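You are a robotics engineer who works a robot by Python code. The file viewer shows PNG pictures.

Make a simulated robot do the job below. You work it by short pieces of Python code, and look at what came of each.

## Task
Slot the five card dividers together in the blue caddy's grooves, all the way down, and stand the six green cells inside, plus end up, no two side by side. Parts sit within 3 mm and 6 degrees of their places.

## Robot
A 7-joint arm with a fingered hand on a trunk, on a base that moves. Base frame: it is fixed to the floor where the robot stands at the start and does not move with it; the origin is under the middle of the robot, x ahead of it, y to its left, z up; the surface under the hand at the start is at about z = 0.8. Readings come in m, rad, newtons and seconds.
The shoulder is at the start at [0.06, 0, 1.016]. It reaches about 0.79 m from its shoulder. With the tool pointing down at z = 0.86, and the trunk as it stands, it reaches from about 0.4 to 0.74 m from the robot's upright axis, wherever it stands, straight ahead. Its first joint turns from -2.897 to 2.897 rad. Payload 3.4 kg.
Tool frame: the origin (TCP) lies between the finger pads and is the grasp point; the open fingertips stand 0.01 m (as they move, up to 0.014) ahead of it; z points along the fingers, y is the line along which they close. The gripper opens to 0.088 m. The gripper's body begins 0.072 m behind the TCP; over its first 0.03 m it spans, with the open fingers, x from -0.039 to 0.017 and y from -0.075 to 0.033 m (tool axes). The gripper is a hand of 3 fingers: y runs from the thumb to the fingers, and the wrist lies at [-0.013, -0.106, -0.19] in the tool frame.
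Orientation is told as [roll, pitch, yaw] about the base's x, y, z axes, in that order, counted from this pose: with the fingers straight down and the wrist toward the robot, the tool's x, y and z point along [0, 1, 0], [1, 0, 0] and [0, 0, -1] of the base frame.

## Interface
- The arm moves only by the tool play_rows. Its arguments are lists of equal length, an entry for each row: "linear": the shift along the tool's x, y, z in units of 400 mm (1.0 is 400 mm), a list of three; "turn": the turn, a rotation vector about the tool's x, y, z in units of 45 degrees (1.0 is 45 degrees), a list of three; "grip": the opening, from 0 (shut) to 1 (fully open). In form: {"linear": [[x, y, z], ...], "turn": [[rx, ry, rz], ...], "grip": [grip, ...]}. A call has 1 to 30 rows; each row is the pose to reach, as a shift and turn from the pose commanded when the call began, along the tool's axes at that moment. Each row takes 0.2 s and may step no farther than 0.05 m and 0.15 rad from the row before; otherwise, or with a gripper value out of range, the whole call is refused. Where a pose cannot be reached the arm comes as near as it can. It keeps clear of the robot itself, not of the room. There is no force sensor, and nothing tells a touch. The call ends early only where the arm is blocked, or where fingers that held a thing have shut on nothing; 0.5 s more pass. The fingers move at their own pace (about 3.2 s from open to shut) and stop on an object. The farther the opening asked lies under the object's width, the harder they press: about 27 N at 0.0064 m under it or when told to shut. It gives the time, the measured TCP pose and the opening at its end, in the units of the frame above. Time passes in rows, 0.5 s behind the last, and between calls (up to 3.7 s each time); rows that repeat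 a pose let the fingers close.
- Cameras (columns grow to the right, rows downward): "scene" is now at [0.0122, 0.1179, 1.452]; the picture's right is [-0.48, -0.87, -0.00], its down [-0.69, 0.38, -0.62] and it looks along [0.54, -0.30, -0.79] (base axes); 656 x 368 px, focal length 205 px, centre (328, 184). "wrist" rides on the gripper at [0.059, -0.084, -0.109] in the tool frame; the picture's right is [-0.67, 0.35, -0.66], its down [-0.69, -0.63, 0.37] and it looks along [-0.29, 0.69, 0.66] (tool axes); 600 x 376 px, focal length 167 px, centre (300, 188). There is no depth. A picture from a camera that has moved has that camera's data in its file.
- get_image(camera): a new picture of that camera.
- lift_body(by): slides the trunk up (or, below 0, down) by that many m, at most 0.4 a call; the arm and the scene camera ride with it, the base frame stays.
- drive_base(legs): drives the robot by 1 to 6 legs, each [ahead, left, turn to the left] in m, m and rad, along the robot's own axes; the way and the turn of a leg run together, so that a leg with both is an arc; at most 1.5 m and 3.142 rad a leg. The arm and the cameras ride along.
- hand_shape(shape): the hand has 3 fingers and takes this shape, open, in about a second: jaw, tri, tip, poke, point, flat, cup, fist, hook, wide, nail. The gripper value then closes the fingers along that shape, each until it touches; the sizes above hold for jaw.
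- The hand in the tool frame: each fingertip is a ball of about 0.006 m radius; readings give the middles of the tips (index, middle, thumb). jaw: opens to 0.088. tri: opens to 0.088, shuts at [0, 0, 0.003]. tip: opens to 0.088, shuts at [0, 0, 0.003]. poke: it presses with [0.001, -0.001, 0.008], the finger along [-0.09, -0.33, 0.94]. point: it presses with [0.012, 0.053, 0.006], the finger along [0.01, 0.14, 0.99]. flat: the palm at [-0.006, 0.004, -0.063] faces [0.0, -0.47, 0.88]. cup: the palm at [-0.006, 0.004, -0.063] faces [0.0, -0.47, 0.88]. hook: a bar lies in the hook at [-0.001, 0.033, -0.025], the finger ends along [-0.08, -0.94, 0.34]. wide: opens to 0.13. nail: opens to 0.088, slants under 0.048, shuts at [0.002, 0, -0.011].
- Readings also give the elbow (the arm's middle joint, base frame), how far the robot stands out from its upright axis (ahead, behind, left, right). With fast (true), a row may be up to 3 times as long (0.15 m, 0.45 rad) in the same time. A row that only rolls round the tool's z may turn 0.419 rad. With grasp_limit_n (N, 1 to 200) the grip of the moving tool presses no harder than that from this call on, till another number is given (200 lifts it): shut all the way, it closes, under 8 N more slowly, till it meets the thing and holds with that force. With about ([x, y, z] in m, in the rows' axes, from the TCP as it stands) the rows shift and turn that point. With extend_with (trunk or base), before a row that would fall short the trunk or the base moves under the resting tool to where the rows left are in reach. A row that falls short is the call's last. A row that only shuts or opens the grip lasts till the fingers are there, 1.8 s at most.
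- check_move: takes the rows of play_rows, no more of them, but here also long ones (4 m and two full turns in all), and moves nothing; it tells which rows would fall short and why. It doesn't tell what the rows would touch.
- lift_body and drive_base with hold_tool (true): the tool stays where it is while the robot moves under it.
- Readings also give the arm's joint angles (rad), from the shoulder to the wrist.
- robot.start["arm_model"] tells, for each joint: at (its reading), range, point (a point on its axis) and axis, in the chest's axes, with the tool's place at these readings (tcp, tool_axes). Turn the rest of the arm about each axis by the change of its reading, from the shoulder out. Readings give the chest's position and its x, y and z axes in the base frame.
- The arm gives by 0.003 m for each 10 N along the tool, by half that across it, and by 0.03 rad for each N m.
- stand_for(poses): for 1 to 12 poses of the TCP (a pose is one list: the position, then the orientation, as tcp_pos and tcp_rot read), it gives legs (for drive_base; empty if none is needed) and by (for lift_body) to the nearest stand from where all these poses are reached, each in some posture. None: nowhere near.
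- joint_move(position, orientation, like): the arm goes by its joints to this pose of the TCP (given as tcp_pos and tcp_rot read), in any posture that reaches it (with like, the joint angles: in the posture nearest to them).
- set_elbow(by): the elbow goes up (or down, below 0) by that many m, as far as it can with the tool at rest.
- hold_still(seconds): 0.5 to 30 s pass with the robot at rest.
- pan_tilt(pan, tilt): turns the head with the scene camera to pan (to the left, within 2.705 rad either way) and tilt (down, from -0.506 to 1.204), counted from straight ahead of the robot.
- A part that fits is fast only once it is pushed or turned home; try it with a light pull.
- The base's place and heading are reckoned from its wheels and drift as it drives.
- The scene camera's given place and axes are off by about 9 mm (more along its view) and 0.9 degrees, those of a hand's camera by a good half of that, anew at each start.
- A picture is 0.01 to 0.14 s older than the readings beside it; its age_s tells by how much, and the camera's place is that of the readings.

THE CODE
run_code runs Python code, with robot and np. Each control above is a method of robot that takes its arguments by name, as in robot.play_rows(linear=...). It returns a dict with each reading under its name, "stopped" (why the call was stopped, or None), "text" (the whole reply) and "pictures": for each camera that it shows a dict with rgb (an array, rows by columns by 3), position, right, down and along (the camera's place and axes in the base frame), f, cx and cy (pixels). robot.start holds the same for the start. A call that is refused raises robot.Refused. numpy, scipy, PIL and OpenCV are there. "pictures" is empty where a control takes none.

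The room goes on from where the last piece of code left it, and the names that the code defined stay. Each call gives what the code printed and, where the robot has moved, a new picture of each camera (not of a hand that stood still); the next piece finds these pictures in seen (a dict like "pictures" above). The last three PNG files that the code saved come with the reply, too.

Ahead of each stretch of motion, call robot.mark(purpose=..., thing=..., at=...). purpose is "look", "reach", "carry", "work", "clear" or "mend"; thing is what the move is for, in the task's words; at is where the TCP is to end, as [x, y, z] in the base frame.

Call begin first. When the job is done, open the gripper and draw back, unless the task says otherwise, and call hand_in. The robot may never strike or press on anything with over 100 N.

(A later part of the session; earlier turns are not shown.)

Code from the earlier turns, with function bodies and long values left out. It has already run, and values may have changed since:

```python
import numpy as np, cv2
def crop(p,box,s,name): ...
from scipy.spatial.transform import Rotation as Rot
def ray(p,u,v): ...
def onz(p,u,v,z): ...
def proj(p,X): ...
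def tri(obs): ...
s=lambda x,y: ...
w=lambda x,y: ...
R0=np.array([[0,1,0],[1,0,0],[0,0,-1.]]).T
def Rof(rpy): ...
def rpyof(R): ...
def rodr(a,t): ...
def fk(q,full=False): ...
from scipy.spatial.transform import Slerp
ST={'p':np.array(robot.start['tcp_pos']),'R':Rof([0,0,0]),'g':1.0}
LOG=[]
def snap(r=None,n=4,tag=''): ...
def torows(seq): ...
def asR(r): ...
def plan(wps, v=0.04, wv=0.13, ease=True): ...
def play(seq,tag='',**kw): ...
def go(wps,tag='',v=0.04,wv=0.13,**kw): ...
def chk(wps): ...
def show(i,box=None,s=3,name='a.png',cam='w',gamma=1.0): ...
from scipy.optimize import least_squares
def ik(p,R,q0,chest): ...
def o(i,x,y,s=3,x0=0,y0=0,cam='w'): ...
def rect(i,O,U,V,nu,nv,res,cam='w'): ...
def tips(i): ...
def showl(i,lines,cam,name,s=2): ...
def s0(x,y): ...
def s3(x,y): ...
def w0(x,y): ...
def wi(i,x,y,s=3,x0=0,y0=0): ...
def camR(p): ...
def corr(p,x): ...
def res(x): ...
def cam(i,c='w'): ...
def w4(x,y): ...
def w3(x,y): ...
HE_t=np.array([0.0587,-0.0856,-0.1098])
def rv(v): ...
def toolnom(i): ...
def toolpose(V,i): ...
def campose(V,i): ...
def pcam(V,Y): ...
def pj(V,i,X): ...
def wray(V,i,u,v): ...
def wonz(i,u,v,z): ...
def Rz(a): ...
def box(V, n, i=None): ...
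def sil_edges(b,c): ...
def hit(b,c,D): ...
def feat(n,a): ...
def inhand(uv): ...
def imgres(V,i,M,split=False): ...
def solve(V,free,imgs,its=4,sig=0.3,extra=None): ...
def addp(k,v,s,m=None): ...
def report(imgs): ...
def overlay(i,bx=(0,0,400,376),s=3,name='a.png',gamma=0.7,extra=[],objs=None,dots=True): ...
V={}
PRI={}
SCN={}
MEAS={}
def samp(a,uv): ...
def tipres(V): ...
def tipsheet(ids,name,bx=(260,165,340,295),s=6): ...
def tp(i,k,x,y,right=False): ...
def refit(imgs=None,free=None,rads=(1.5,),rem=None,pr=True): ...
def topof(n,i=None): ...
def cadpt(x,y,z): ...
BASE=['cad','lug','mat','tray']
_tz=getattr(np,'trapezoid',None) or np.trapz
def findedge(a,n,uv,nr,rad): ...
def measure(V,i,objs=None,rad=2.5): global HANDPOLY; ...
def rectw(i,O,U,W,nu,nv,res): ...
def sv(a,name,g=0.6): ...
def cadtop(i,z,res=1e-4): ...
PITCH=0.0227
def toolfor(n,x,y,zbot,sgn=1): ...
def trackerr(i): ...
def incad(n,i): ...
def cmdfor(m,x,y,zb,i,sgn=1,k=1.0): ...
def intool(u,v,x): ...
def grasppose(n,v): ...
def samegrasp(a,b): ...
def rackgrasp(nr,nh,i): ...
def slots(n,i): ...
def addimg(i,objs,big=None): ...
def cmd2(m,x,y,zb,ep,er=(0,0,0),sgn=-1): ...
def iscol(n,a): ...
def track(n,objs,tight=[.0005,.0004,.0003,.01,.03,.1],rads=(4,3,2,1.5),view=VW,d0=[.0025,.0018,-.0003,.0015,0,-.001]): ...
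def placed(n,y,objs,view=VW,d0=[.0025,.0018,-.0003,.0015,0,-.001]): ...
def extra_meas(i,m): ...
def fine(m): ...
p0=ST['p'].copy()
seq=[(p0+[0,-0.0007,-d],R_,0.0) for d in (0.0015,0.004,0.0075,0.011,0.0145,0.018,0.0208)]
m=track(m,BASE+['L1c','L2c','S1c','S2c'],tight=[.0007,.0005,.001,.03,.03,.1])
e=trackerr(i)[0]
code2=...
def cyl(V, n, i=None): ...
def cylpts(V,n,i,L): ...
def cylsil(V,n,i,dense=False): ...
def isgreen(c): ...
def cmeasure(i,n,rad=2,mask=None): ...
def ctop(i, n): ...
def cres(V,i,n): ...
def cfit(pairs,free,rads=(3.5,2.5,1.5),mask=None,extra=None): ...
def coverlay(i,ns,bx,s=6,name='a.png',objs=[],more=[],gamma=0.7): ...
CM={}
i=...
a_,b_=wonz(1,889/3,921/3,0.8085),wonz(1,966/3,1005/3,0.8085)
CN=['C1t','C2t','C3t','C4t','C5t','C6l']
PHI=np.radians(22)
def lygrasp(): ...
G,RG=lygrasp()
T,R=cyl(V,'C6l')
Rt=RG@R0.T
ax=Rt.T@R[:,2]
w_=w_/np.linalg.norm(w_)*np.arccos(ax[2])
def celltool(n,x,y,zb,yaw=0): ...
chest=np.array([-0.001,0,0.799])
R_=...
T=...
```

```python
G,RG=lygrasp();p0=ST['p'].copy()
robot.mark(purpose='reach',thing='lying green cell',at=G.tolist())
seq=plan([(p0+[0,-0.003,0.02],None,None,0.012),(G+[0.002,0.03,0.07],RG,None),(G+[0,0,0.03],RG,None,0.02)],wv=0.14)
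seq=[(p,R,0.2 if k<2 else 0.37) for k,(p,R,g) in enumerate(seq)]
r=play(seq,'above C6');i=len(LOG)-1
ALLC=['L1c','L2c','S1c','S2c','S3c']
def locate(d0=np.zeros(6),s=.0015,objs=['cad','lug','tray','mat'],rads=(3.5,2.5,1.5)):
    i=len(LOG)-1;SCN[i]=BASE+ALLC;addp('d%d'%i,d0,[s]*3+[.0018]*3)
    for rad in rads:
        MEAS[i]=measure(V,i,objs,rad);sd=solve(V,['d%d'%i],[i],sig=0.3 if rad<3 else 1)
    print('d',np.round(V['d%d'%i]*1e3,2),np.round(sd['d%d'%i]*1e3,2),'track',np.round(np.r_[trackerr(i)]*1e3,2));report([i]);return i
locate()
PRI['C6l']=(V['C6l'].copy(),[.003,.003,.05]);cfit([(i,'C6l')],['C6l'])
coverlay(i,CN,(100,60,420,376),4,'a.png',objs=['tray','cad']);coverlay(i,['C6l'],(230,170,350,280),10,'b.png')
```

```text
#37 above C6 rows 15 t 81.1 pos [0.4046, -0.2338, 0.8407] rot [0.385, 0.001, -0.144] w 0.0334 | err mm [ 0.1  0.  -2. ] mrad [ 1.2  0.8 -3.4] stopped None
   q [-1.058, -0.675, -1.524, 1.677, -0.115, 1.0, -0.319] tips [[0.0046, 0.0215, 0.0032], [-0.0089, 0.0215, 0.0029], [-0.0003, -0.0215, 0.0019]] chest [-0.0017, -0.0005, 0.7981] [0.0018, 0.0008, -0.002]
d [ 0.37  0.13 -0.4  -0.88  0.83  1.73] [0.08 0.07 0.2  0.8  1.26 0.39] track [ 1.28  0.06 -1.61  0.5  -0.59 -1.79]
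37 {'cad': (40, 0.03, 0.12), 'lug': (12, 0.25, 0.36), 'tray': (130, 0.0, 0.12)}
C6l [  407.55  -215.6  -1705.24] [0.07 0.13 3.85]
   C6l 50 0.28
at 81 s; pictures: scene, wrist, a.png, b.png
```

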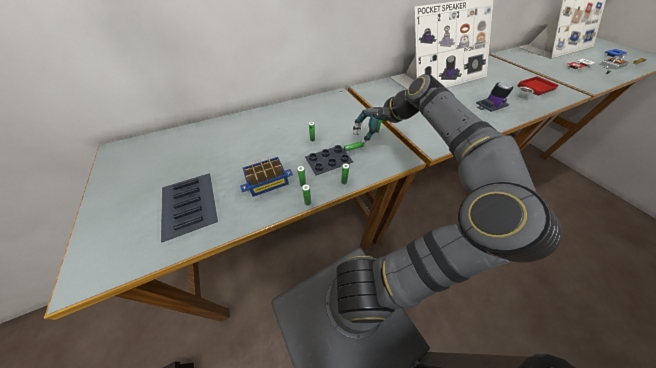

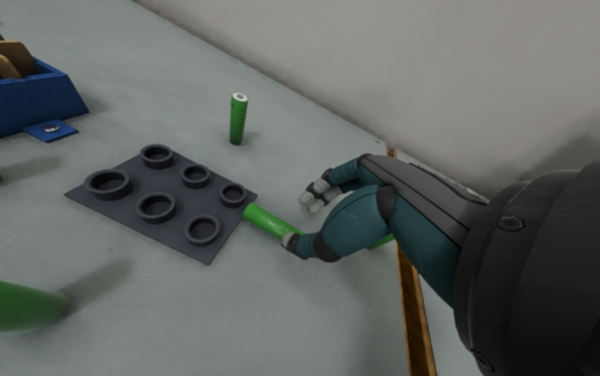

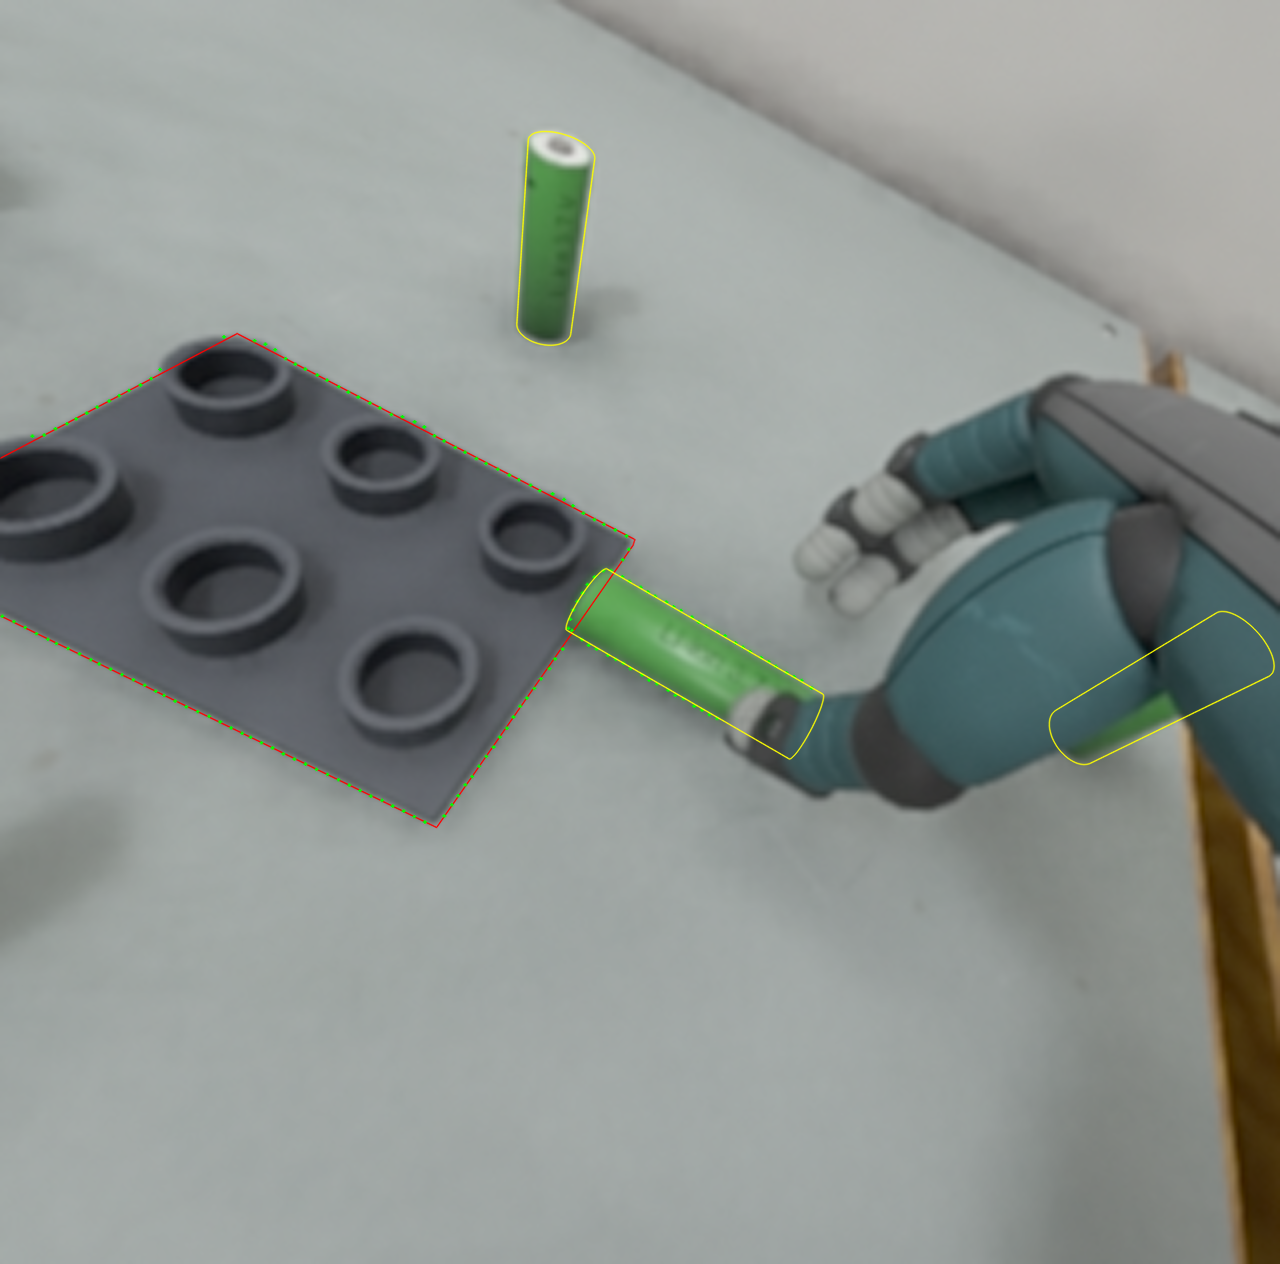

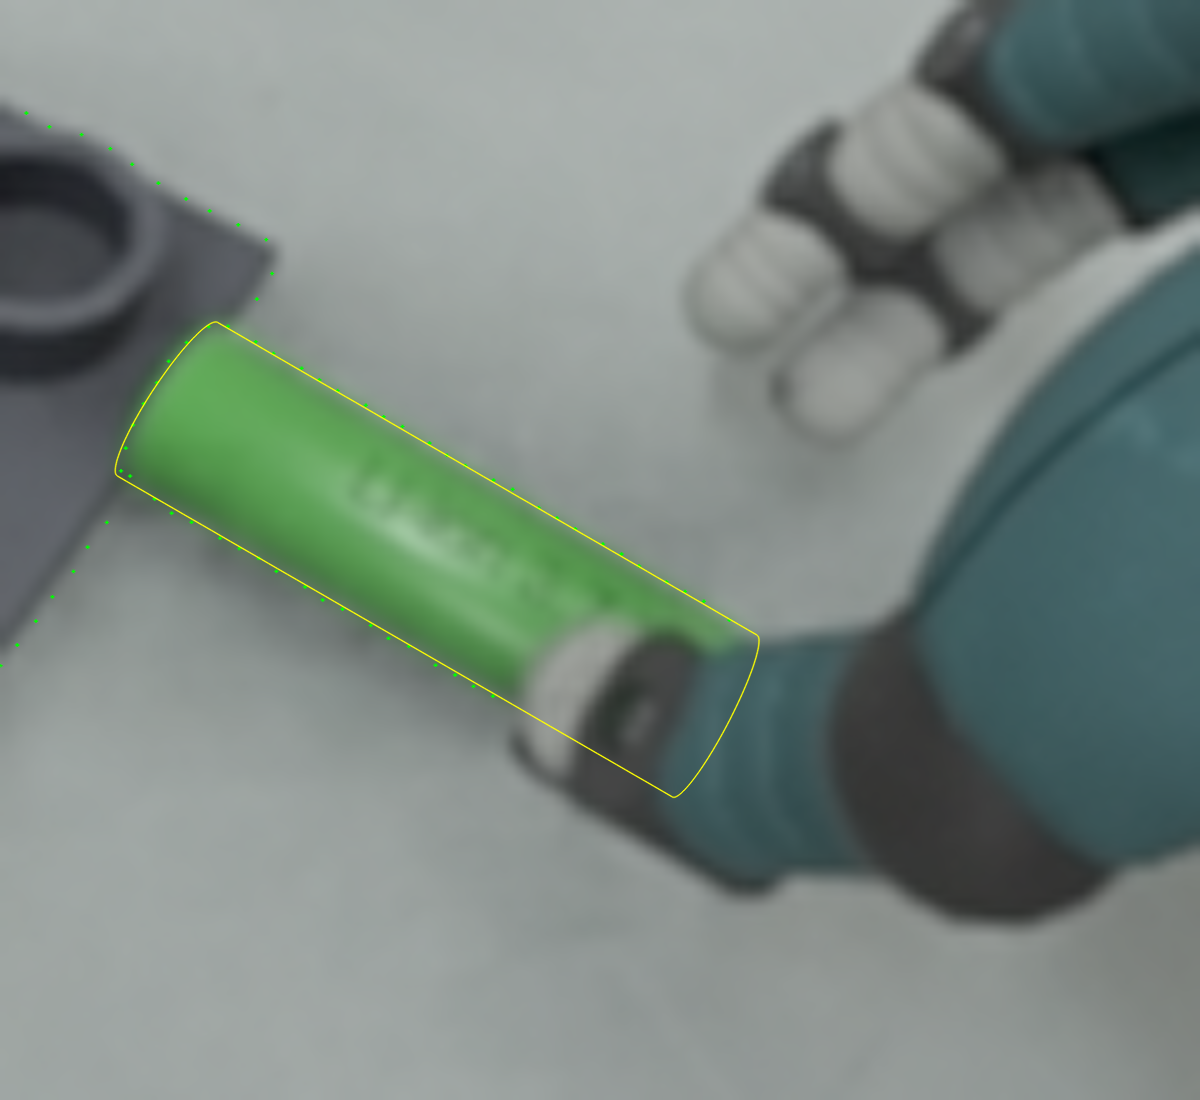

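```python
print(r['elbow'])
G,RG=lygrasp();Gc=G+[-0.001,0,0.0009]
seq=plan([(Gc,RG,None)],v=0.008);seq.append((Gc,RG,0.0))
r=play(seq,'grasp C6',grasp_limit_n=14);i=locate(V['d37'])
def handfrom(nsrc,nh,i,s=[.002,.001,.002,.05,.05]):
    T,R=cyl(V,nsrc);p,Rt=toolpose(V,i);Rt=Rt@R0.T;ax=Rt.T@R[:,2];w_=np.cross([0,0,1],ax);w_=w_/np.linalg.norm(w_)*np.arccos(ax[2])
    addp(nh,np.r_[Rt.T@(T-p),w_[:2]],s);print('before',np.round(V[nh]*1e3,2))
handfrom('C6l','C6h',i);cfit([(i,'C6h')],['C6h'])
coverlay(i,['C6h'],(230,160,350,270),10,'b.png')
```

```text
[0.0092, -0.1585, 0.9989]
#38 grasp C6 rows 5 t 83.8 pos [0.4031, -0.2357, 0.8143] rot [0.383, 0.0, -0.134] w 0.0164 | err mm [-0.4 -1.5  0.7] mrad [-1.   0.1  0.4] stopped None
   q [-1.061, -0.707, -1.557, 1.74, -0.136, 0.937, -0.351] tips [[0.005, 0.0107, 0.0025], [-0.009, 0.0123, 0.0032], [0.0008, -0.0145, 0.002]] chest [-0.0017, -0.0005, 0.7981] [0.0018, 0.0008, -0.002]
d [ 0.46  0.9  -0.41 -0.4   0.34  0.06] [0.07 0.06 0.18 0.76 1.14 0.36] track [ 0.51 -0.47 -0.04 -1.03 -0.26  0.64]
38 {'cad': (36, 0.04, 0.14), 'lug': (8, 0.28, 0.42), 'tray': (127, -0.0, 0.12)}
before [   0.92  -13.72   -0.07 1187.81   -0.82]
C6h [  -0.74  -13.98    0.28 1184.54   -6.41] [ 0.56  0.29  0.72 21.21 19.24]
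   C6h 60 0.17
at 84 s; pictures: scene, wrist, b.png
```

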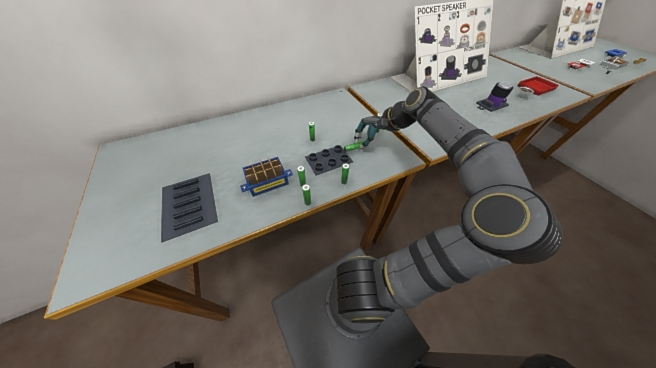

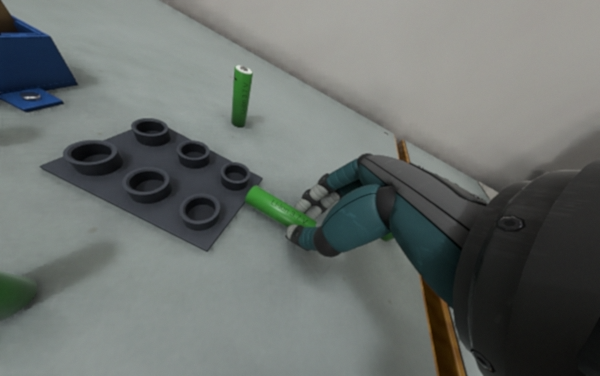

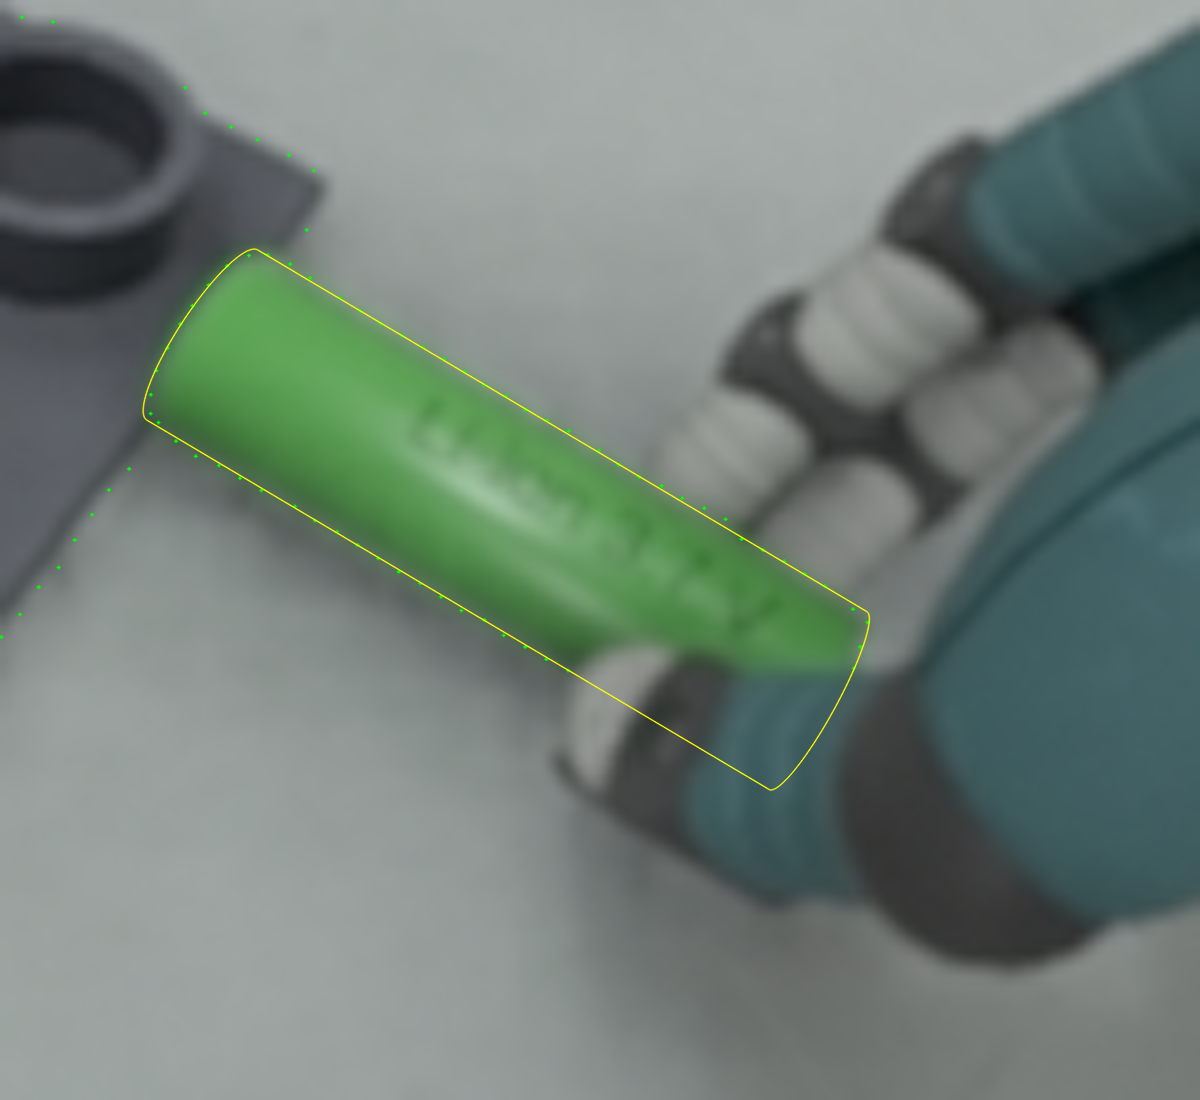

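```python
p0=ST['p'].copy();R_=ST['R'];A_,RA=celltool('C6h',-PITCH,1.5*PITCH,0.062)
sl=Slerp([0,1],Rot.from_matrix([R_,RA]))
wps=[(p0+[0,-0.002,0.025],None,None,0.010),([0.402,-0.17,0.915],sl(0.22).as_matrix(),None,0.03),([0.40,-0.05,0.945],sl(0.55).as_matrix(),None),(A_+[0,-0.012,0.02],RA,None),(A_,None,None,0.012)]
seqc=plan(wps,wv=0.13)
c_=robot.check_move(**torows(seqc));print({k:v for k,v in c_.items()})
def clearance(seq,cells):
    body=[(HE_t+[0.012,-0.005,-0.005],0.028),([-0.013,-0.06,-0.13],0.05),([-0.013,-0.106,-0.19],0.07),([-0.01,-0.02,-0.09],0.035),([0,0.018,-0.06],0.025),([0,0.022,-0.03],0.022),([0,-0.025,-0.04],0.016)]
    out={}
    for n in cells:
        T,_=cyl(V,n);best=9
        for p,R,g in seq:
            for b,rad in body:
                X=p+R@np.array(b);Q=np.r_[T[:2],np.clip(X[2],0.8,T[2])];best=min(best,np.linalg.norm(X-Q)-rad-0.009)
        out[n]=round(best,3)
    return out
print(len(seqc),clearance(seqc,CN[:5]))
q=np.array(r['joint angles'])
for p,R,g in seqc:
    q0=q.copy();q=least_squares(lambda q:np.r_[(fk(q)[0]+chest-p)*10,Rot.from_matrix(fk(q)[1]@R.T).as_rotvec()*2,(q-q0)*0.01],q0).x
    print(np.round(q,2),np.round(fk(q,True)[2][3][0]+chest,3))
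for e in LOG[3:]:
    if e['tag'].startswith(('above','grasp','way')) or 'above' in e['tag']: print(e['tag'],e['r']['elbow'])
```

```text
{'stopped': None, 'text': 'every row is in reach\nfingertips at the last pose, as now bent (base frame): [[0.407, 0.108, 0.906], [0.408, 0.103, 0.919], [0.382, 0.109, 0.911]]', 'every row is in reach': '', 'fingertips at the last pose, as now bent (base frame)': [[0.407, 0.108, 0.906], [0.408, 0.103, 0.919], [0.382, 0.109, 0.911]], 'pictures': {}}
18 {'C1t': np.float64(0.092), 'C2t': np.float64(0.115), 'C3t': np.float64(0.086), 'C4t': np.float64(0.097), 'C5t': np.float64(0.045)}
[-1.07 -0.7  -1.55  1.73 -0.13  0.95 -0.35] [ 0.008 -0.164  0.996]
[-1.07 -0.7  -1.55  1.7  -0.13  0.97 -0.34] [ 0.009 -0.162  0.998]
[-1.07 -0.68 -1.53  1.67 -0.12  1.01 -0.33] [ 0.011 -0.159  1.001]
[-0.99 -0.6  -1.43  1.68 -0.14  1.01 -0.31] [ 0.01  -0.138  1.015]
[-0.87 -0.52 -1.24  1.7  -0.18  1.02 -0.25] [ 0.007 -0.113  1.028]
[-0.76 -0.49 -1.03  1.72 -0.26  1.04 -0.16] [ 0.002 -0.095  1.035]
[-0.67 -0.48 -0.84  1.76 -0.38  1.05 -0.05] [-0.003 -0.082  1.039]
[-0.61 -0.47 -0.64  1.8  -0.51  1.08  0.07] [-0.005 -0.071  1.042]
[-0.59 -0.44 -0.48  1.82 -0.64  1.14  0.19] [-0.002 -0.06   1.045]
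[-0.59 -0.4  -0.34  1.83 -0.75  1.21  0.3 ] [ 0.006 -0.05   1.049]
[-0.61 -0.34 -0.23  1.84 -0.85  1.29  0.38] [ 0.017 -0.039  1.053]
[-0.65 -0.26 -0.13  1.82 -0.94  1.39  0.46] [ 0.034 -0.024  1.057]
[-0.69 -0.16 -0.05  1.78 -1.02  1.49  0.51] [ 0.054 -0.006  1.06 ]
[-0.74 -0.05  0.01  1.74 -1.1   1.6   0.54] [0.075 0.014 1.059]
[-0.78  0.05  0.04  1.71 -1.17  1.68  0.54] [0.092 0.034 1.055]
[-0.8   0.11  0.05  1.69 -1.21  1.73  0.54] [0.101 0.046 1.052]
[-0.81  0.14  0.06  1.7  -1.21  1.73  0.57] [0.106 0.051 1.05 ]
[-0.81  0.14  0.06  1.71 -1.2   1.73  0.59] [0.107 0.053 1.05 ]
way3 [0.0436, 0.0071, 1.0583]
above L1 [0.1031, 0.038, 1.0546]
grasp L1 [0.105, 0.0388, 1.0521]
L1 above caddy [0.0192, -0.0046, 1.0566]
above L2 [0.1357, 0.0435, 1.0431]
grasp L2 [0.1349, 0.0449, 1.042]
L2 above caddy [-0.0143, -0.0111, 1.0523]
grasp S1 [0.0737, 0.0256, 1.0564]
S1 above caddy [0.1355, 0.0167, 1.047]
above S2 [0.1276, 0.0333, 1.0466]
grasp S2 [0.1293, 0.0356, 1.0504]
S2 above caddy [0.1423, 0.0365, 1.0431]
grasp S3 [0.1518, 0.0521, 1.0352]
S3 above caddy [0.1544, 0.0477, 1.038]
above C6 [0.0092, -0.1585, 0.9989]
grasp C6 [0.0068, -0.1636, 0.9955]
at 84 s; pictures: scene, wrist
```

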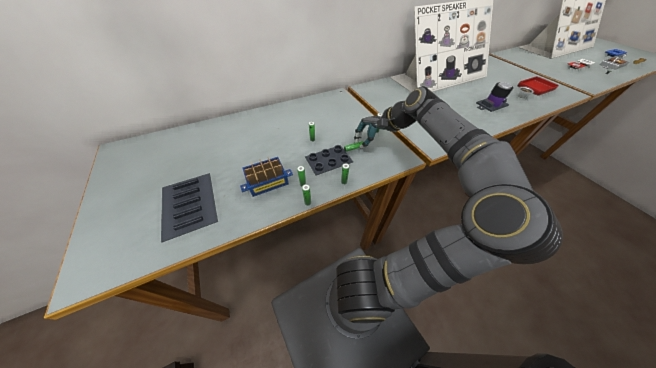

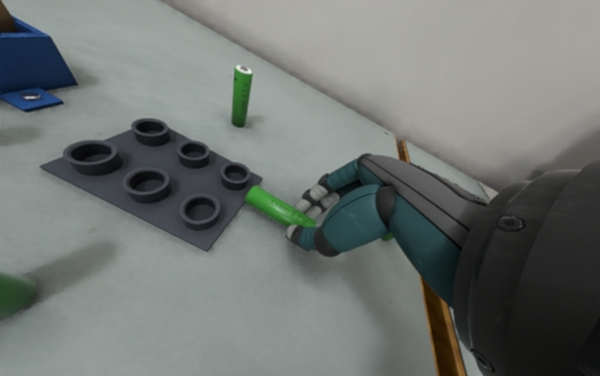

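```python
robot.mark(purpose='carry',thing='lying green cell',at=celltool('C6h',-PITCH,1.5*PITCH,0.014)[0].tolist())
r=play(seqc,'C6 above caddy');i=locate(s=0.003,rads=(5,3.5,2.5,1.5))
def cellincad(n,i):
    T,R=cyl(V,n,i);Rc=Rz(V['cad'][2]);o_=cadpt(0,0,0);b=Rc.T@(T-R[:,2]*V['cell'][1]-o_);t=Rc.T@(T-o_)
    print(n,'bottom',np.round(b*1e3,2),'top',np.round(t*1e3,2));return b,t
def ctrack(n,tight=[.001,.001,.001,.08,.08],bx=(200,140,380,300),mask=None,rads=(4,3,2,1.5)):
    i=len(LOG)-1;m=n[:3]+str(i);addp(m,V[n],tight);cfit([(i,m)],[m],rads=rads,mask=mask);cellincad(m,i);coverlay(i,[m],bx,8,'a.png',objs=['cad'],more=grid());return m
def grid():
    z=0.0523
    return [[cadpt(x,-0.046,z),cadpt(x,0.046,z)] for x in(-PITCH/2,PITCH/2)]+[[cadpt(-.0348,y,z),cadpt(.0348,y,z)] for y in(-PITCH,0,PITCH)]
m=ctrack('C6h')
```

```text
#39 C6 above caddy rows 18 t 88.0 pos [0.3969, 0.1098, 0.911] rot [-1.187, 0.004, -0.078] w 0.0148 | err mm [-0.3  0.7 -1.6] mrad [-2.5 -0.8  1.5] stopped None
   q [-0.635, 0.148, 0.255, 1.719, -1.225, 1.751, 0.607] tips [[0.0058, 0.0107, 0.0033], [-0.009, 0.0123, 0.0032], [0.0008, -0.0145, 0.002]] chest [0.0003, 0.0008, 0.7976] [0.0018, 0.0008, -0.002]
d [ 0.67  1.4  -1.08 -0.75 -0.3  -1.88] [0.14 0.1  0.1  0.87 1.22 0.94] track [ 0.26  1.9  -2.68 -2.63 -1.08 -0.01]
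39 {'cad': (50, 0.06, 0.09), 'lug': (6, -0.01, 0.07), 'tray': (8, -0.25, 0.36), 'mat': (28, 0.03, 0.1)}
C6h39 [  -0.53  -13.88    0.56 1118.56   15.44] [ 0.5   0.32  0.65 18.25 15.87]
   C6h39 56 0.13
C6h39 bottom [-23.44  31.91  59.5 ] top [-22.39  36.29 123.56]
at 88 s; pictures: scene, wrist, a.png
```

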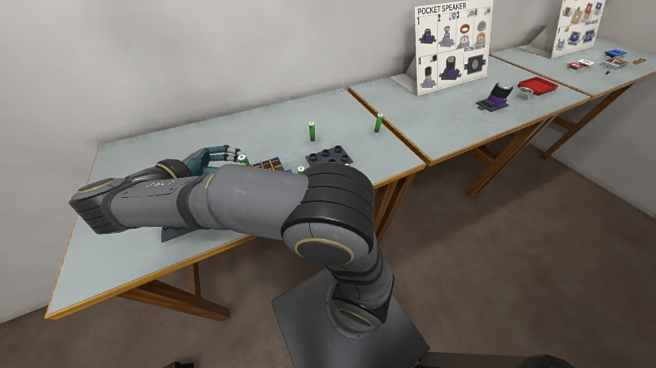

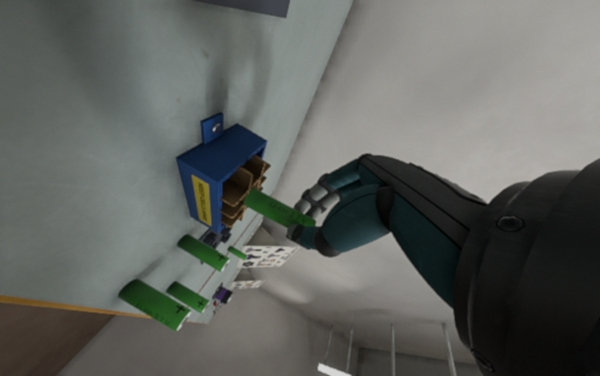

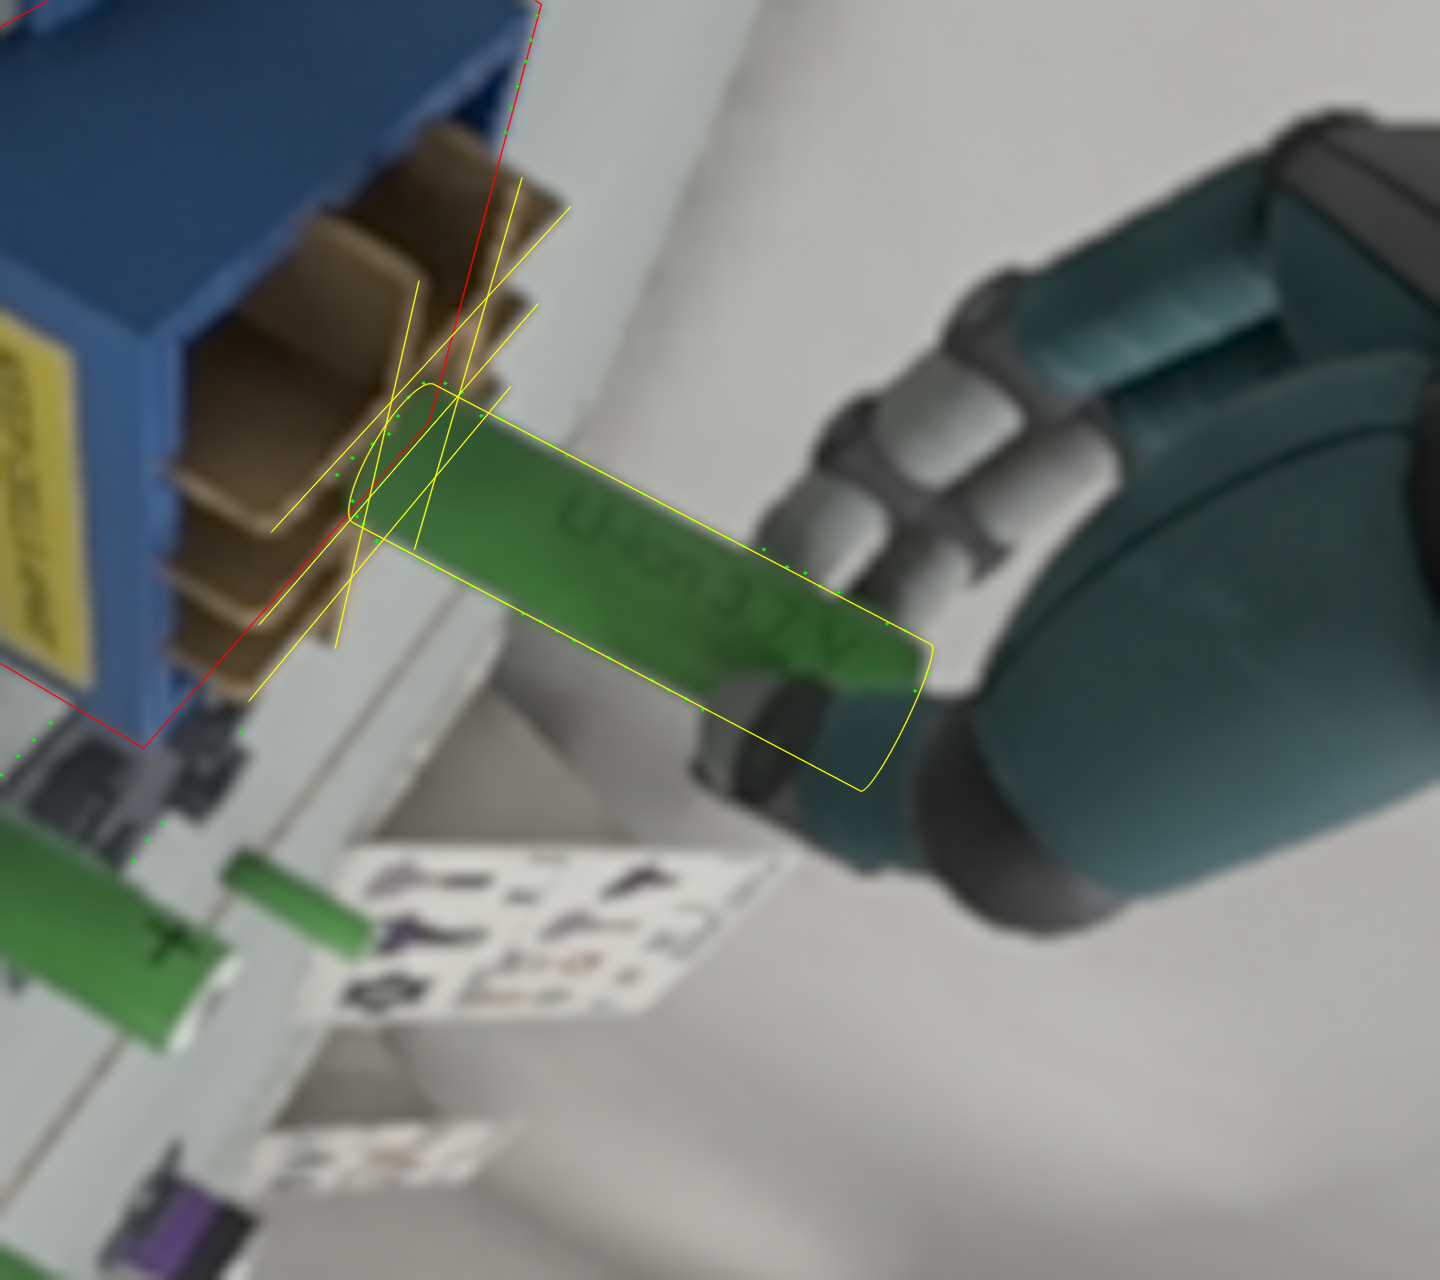

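```python
PRI['C2t']=(V['C2t'].copy(),[.005,.005]);PRI['C3t']=(V['C3t'].copy(),[.001,.001]);cfit([(39,'C2t'),(1,'C2t'),(39,'C3t')],['C2t','C3t'])
coverlay(39,CN[:3],(100,220,250,345),8,'b.png')
def ccmd(m,x,y,zb,ep,er=(0,0,0),yaw=0):
    p,R=celltool(m,x,y,zb,yaw);return p-np.array(ep),rv(-np.array(er,float))@R
ep=np.array([0.0003,0.0016,-0.0022]);er=[-0.003,-0.001,0]
seq=[(*ccmd(m,-PITCH-0.0008,1.5*PITCH+0.001,z,ep,er),0.0) for z in (0.058,0.0555,0.052,0.047,0.042)]
r=play(seq,'C6 at rim');i=locate(V['d39'],s=0.001)
m=ctrack(m,tight=[.0005,.0005,.0005,.03,.03])
```

```text
C2t [294.44   3.85] [0.03 0.08]
C3t [ 305.73 -113.77] [0.09 0.68]
   C2t 70 0.2
   C3t 33 0.3
#40 C6 at rim rows 5 t 89.5 pos [0.3948, 0.1106, 0.8944] rot [-1.119, -0.012, -0.069] w 0.0144 | err mm [-1.4  1.5 -0.7] mrad [-3.3 -0.6 -0.7] stopped None
   q [-0.627, 0.119, 0.255, 1.778, -1.187, 1.691, 0.689] tips [[0.0058, 0.0107, 0.0033], [-0.009, 0.0123, 0.0032], [0.0008, -0.0145, 0.002]] chest [0.0003, 0.0008, 0.7976] [0.0018, 0.0008, -0.002]
d [ 0.64  0.94 -1.27 -0.42  0.76 -1.62] [0.12 0.06 0.1  0.88 1.17 0.55] track [-0.45  1.19 -2.16 -1.93 -0.9  -2.7 ]
40 {'cad': (45, 0.08, 0.13), 'lug': (9, -0.16, 0.23), 'tray': (7, -0.23, 0.35), 'mat': (66, 0.0, 0.13)}
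C6h40 [  -0.53  -13.08    0.61 1148.4    55.5 ] [ 0.29  0.26  0.35 15.83 14.54]
   C6h40 47 0.22
C6h40 bottom [-26.29  37.    41.4 ] top [-24.23  34.97 105.55]
at 90 s; pictures: scene, wrist, b.png, a.png
```

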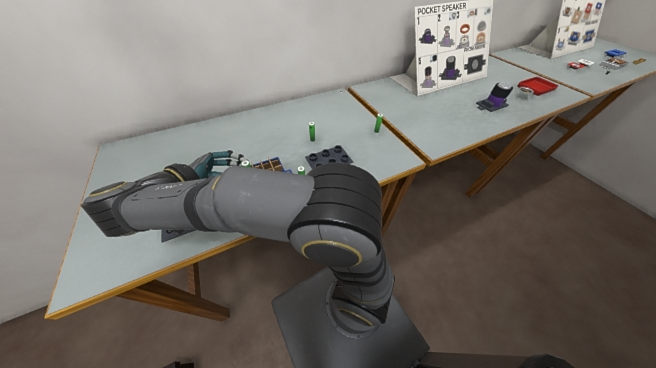

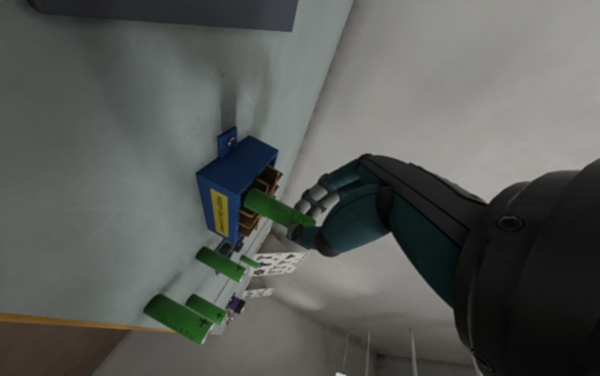

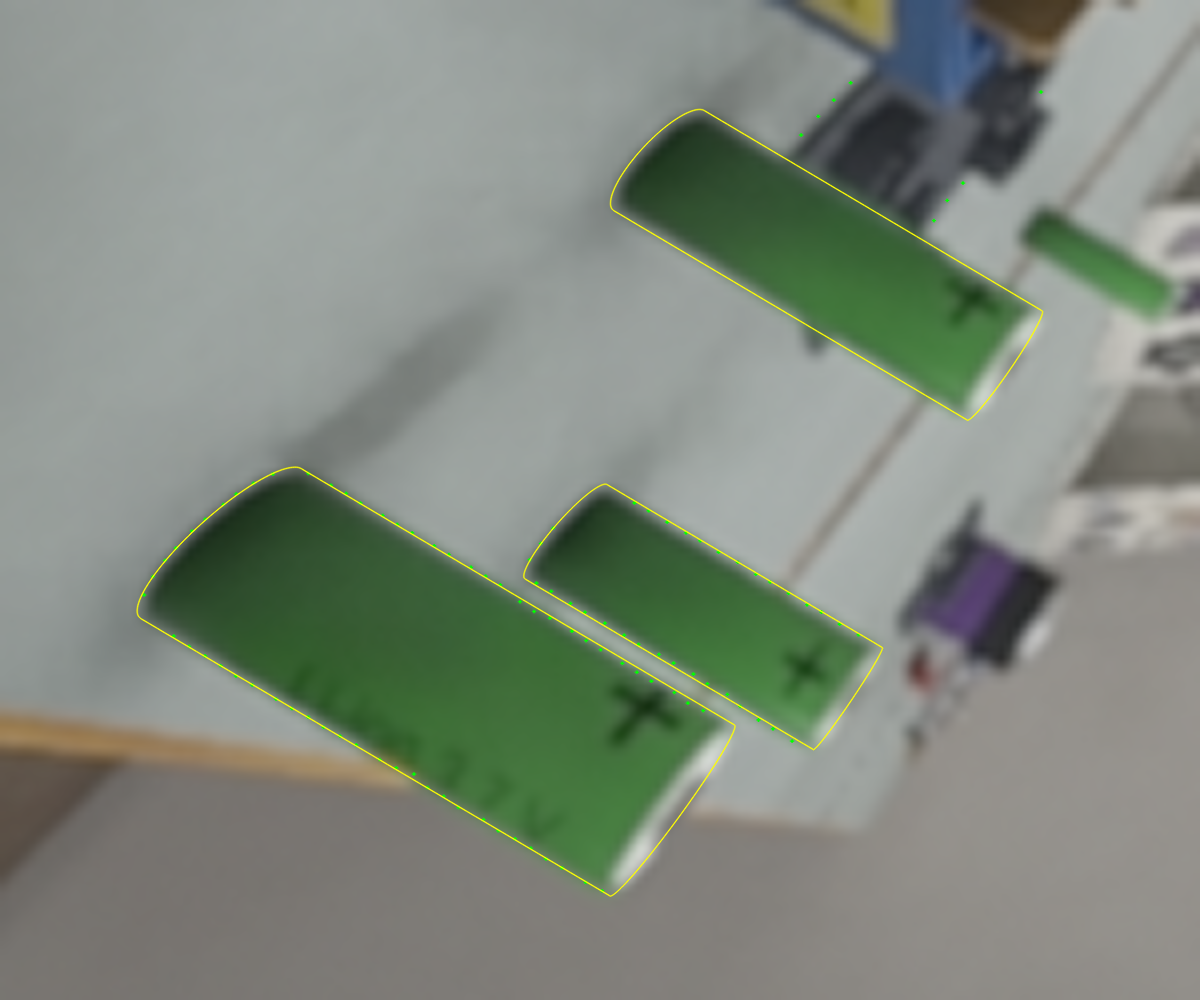

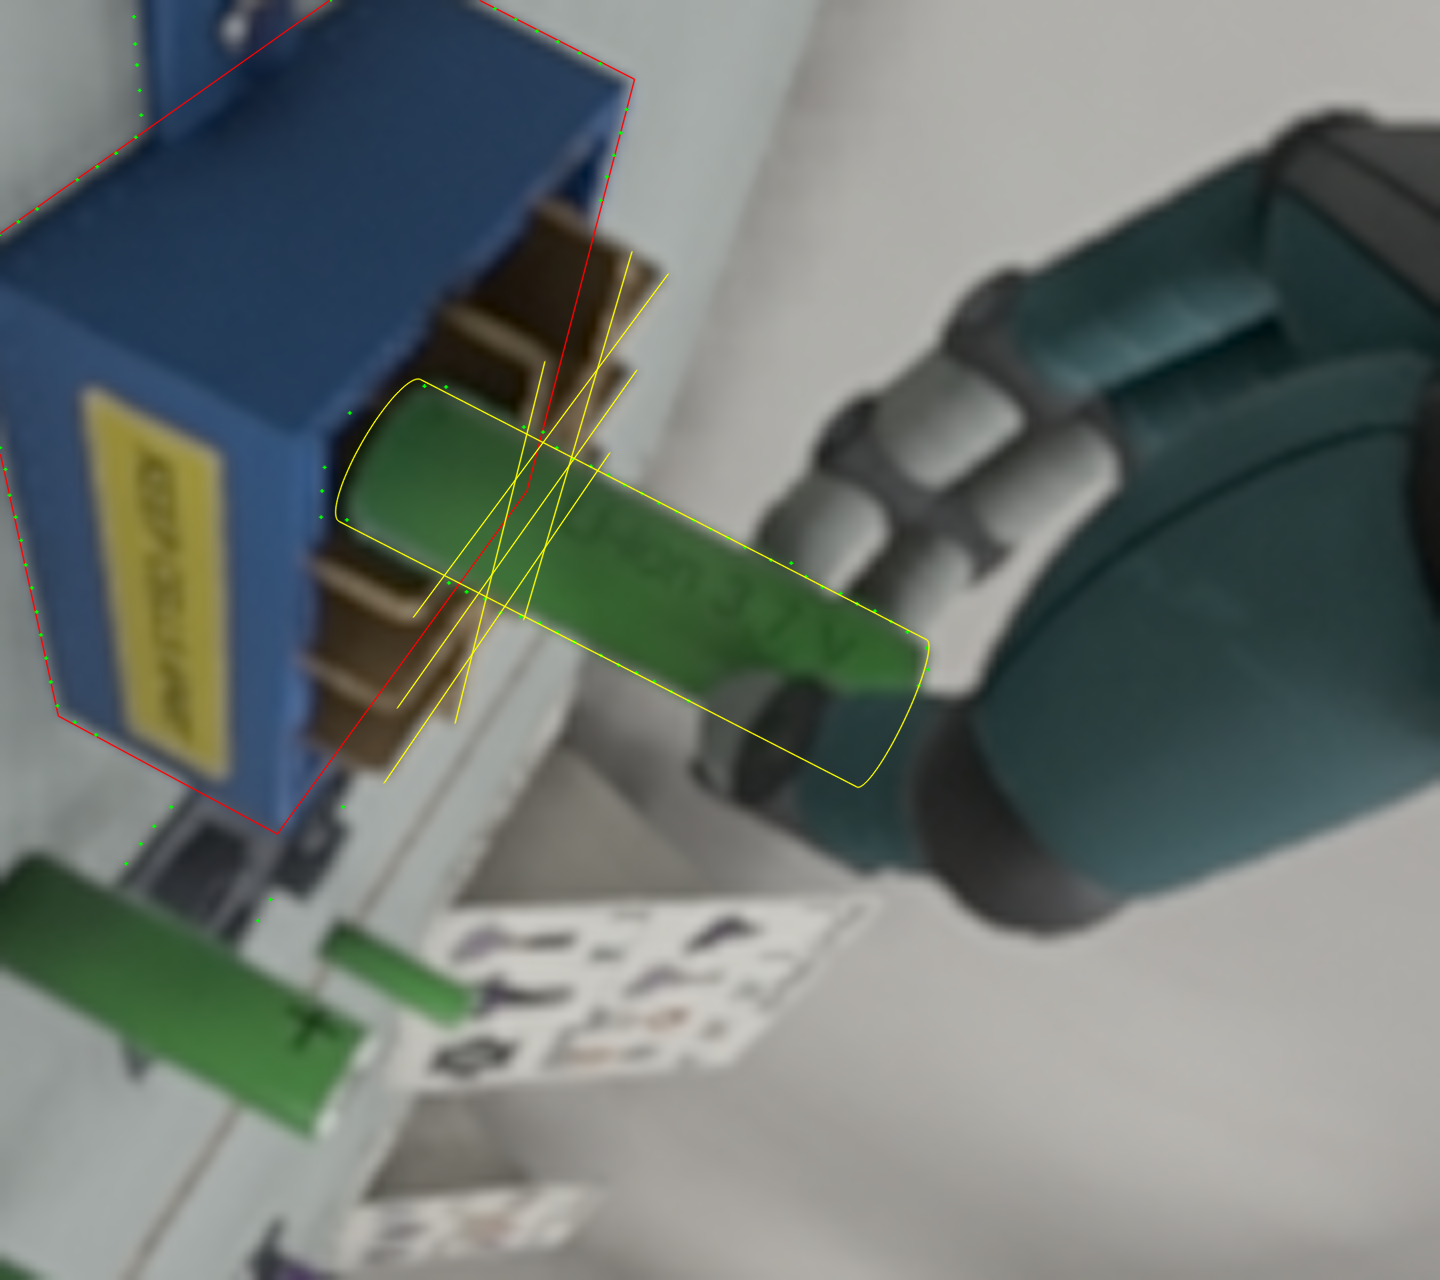

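```python
m='C6h39';b,t=cellincad(m,40)
p0=ST['p'].copy();R_=ST['R'];d=Rz(V['cad'][2])@[-0.0225-b[0],0.0335-b[1],0];print(d)
seq=[(p0+d+[0,0,z-b[2]],R_,0.0) for z in (0.0405,0.038,0.034,0.029,0.024,0.019,0.0145)]
r=play(seq,'C6 in');i=locate(V['d40'],s=0.001);cellincad(m,i)
coverlay(i,[m],(200,120,380,290),8,'a.png',objs=['cad'],more=grid())
```

```text
C6h39 bottom [-24.24  34.64  42.04] top [-24.23  34.58 106.25]
[ 0.0017 -0.0013  0.    ]
#41 C6 in rows 7 t 91.3 pos [0.3955, 0.1087, 0.8675] rot [-1.119, -0.012, -0.069] w 0.013 | err mm [-2.4  0.8 -0.1] mrad [-3.3 -0.6 -0.7] stopped None
   q [-0.625, 0.148, 0.253, 1.833, -1.187, 1.66, 0.764] tips [[0.0058, 0.0107, 0.0033], [-0.009, 0.0123, 0.0032], [0.0008, -0.0142, 0.0014]] chest [0.0003, 0.0008, 0.7976] [0.0018, 0.0008, -0.002]
d [ 1.09  1.47 -0.86 -0.38  0.33 -2.08] [0.12 0.05 0.1  0.85 1.16 0.68] track [-0.21  1.57 -1.17 -2.21 -0.72 -2.86]
41 {'cad': (41, 0.09, 0.15), 'lug': (5, -0.03, 0.12), 'tray': (5, -0.07, 0.11), 'mat': (55, -0.01, 0.09)}
C6h39 bottom [-22.3   33.88  15.49] top [-22.28  33.83  79.71]
at 91 s; pictures: scene, wrist, a.png
```

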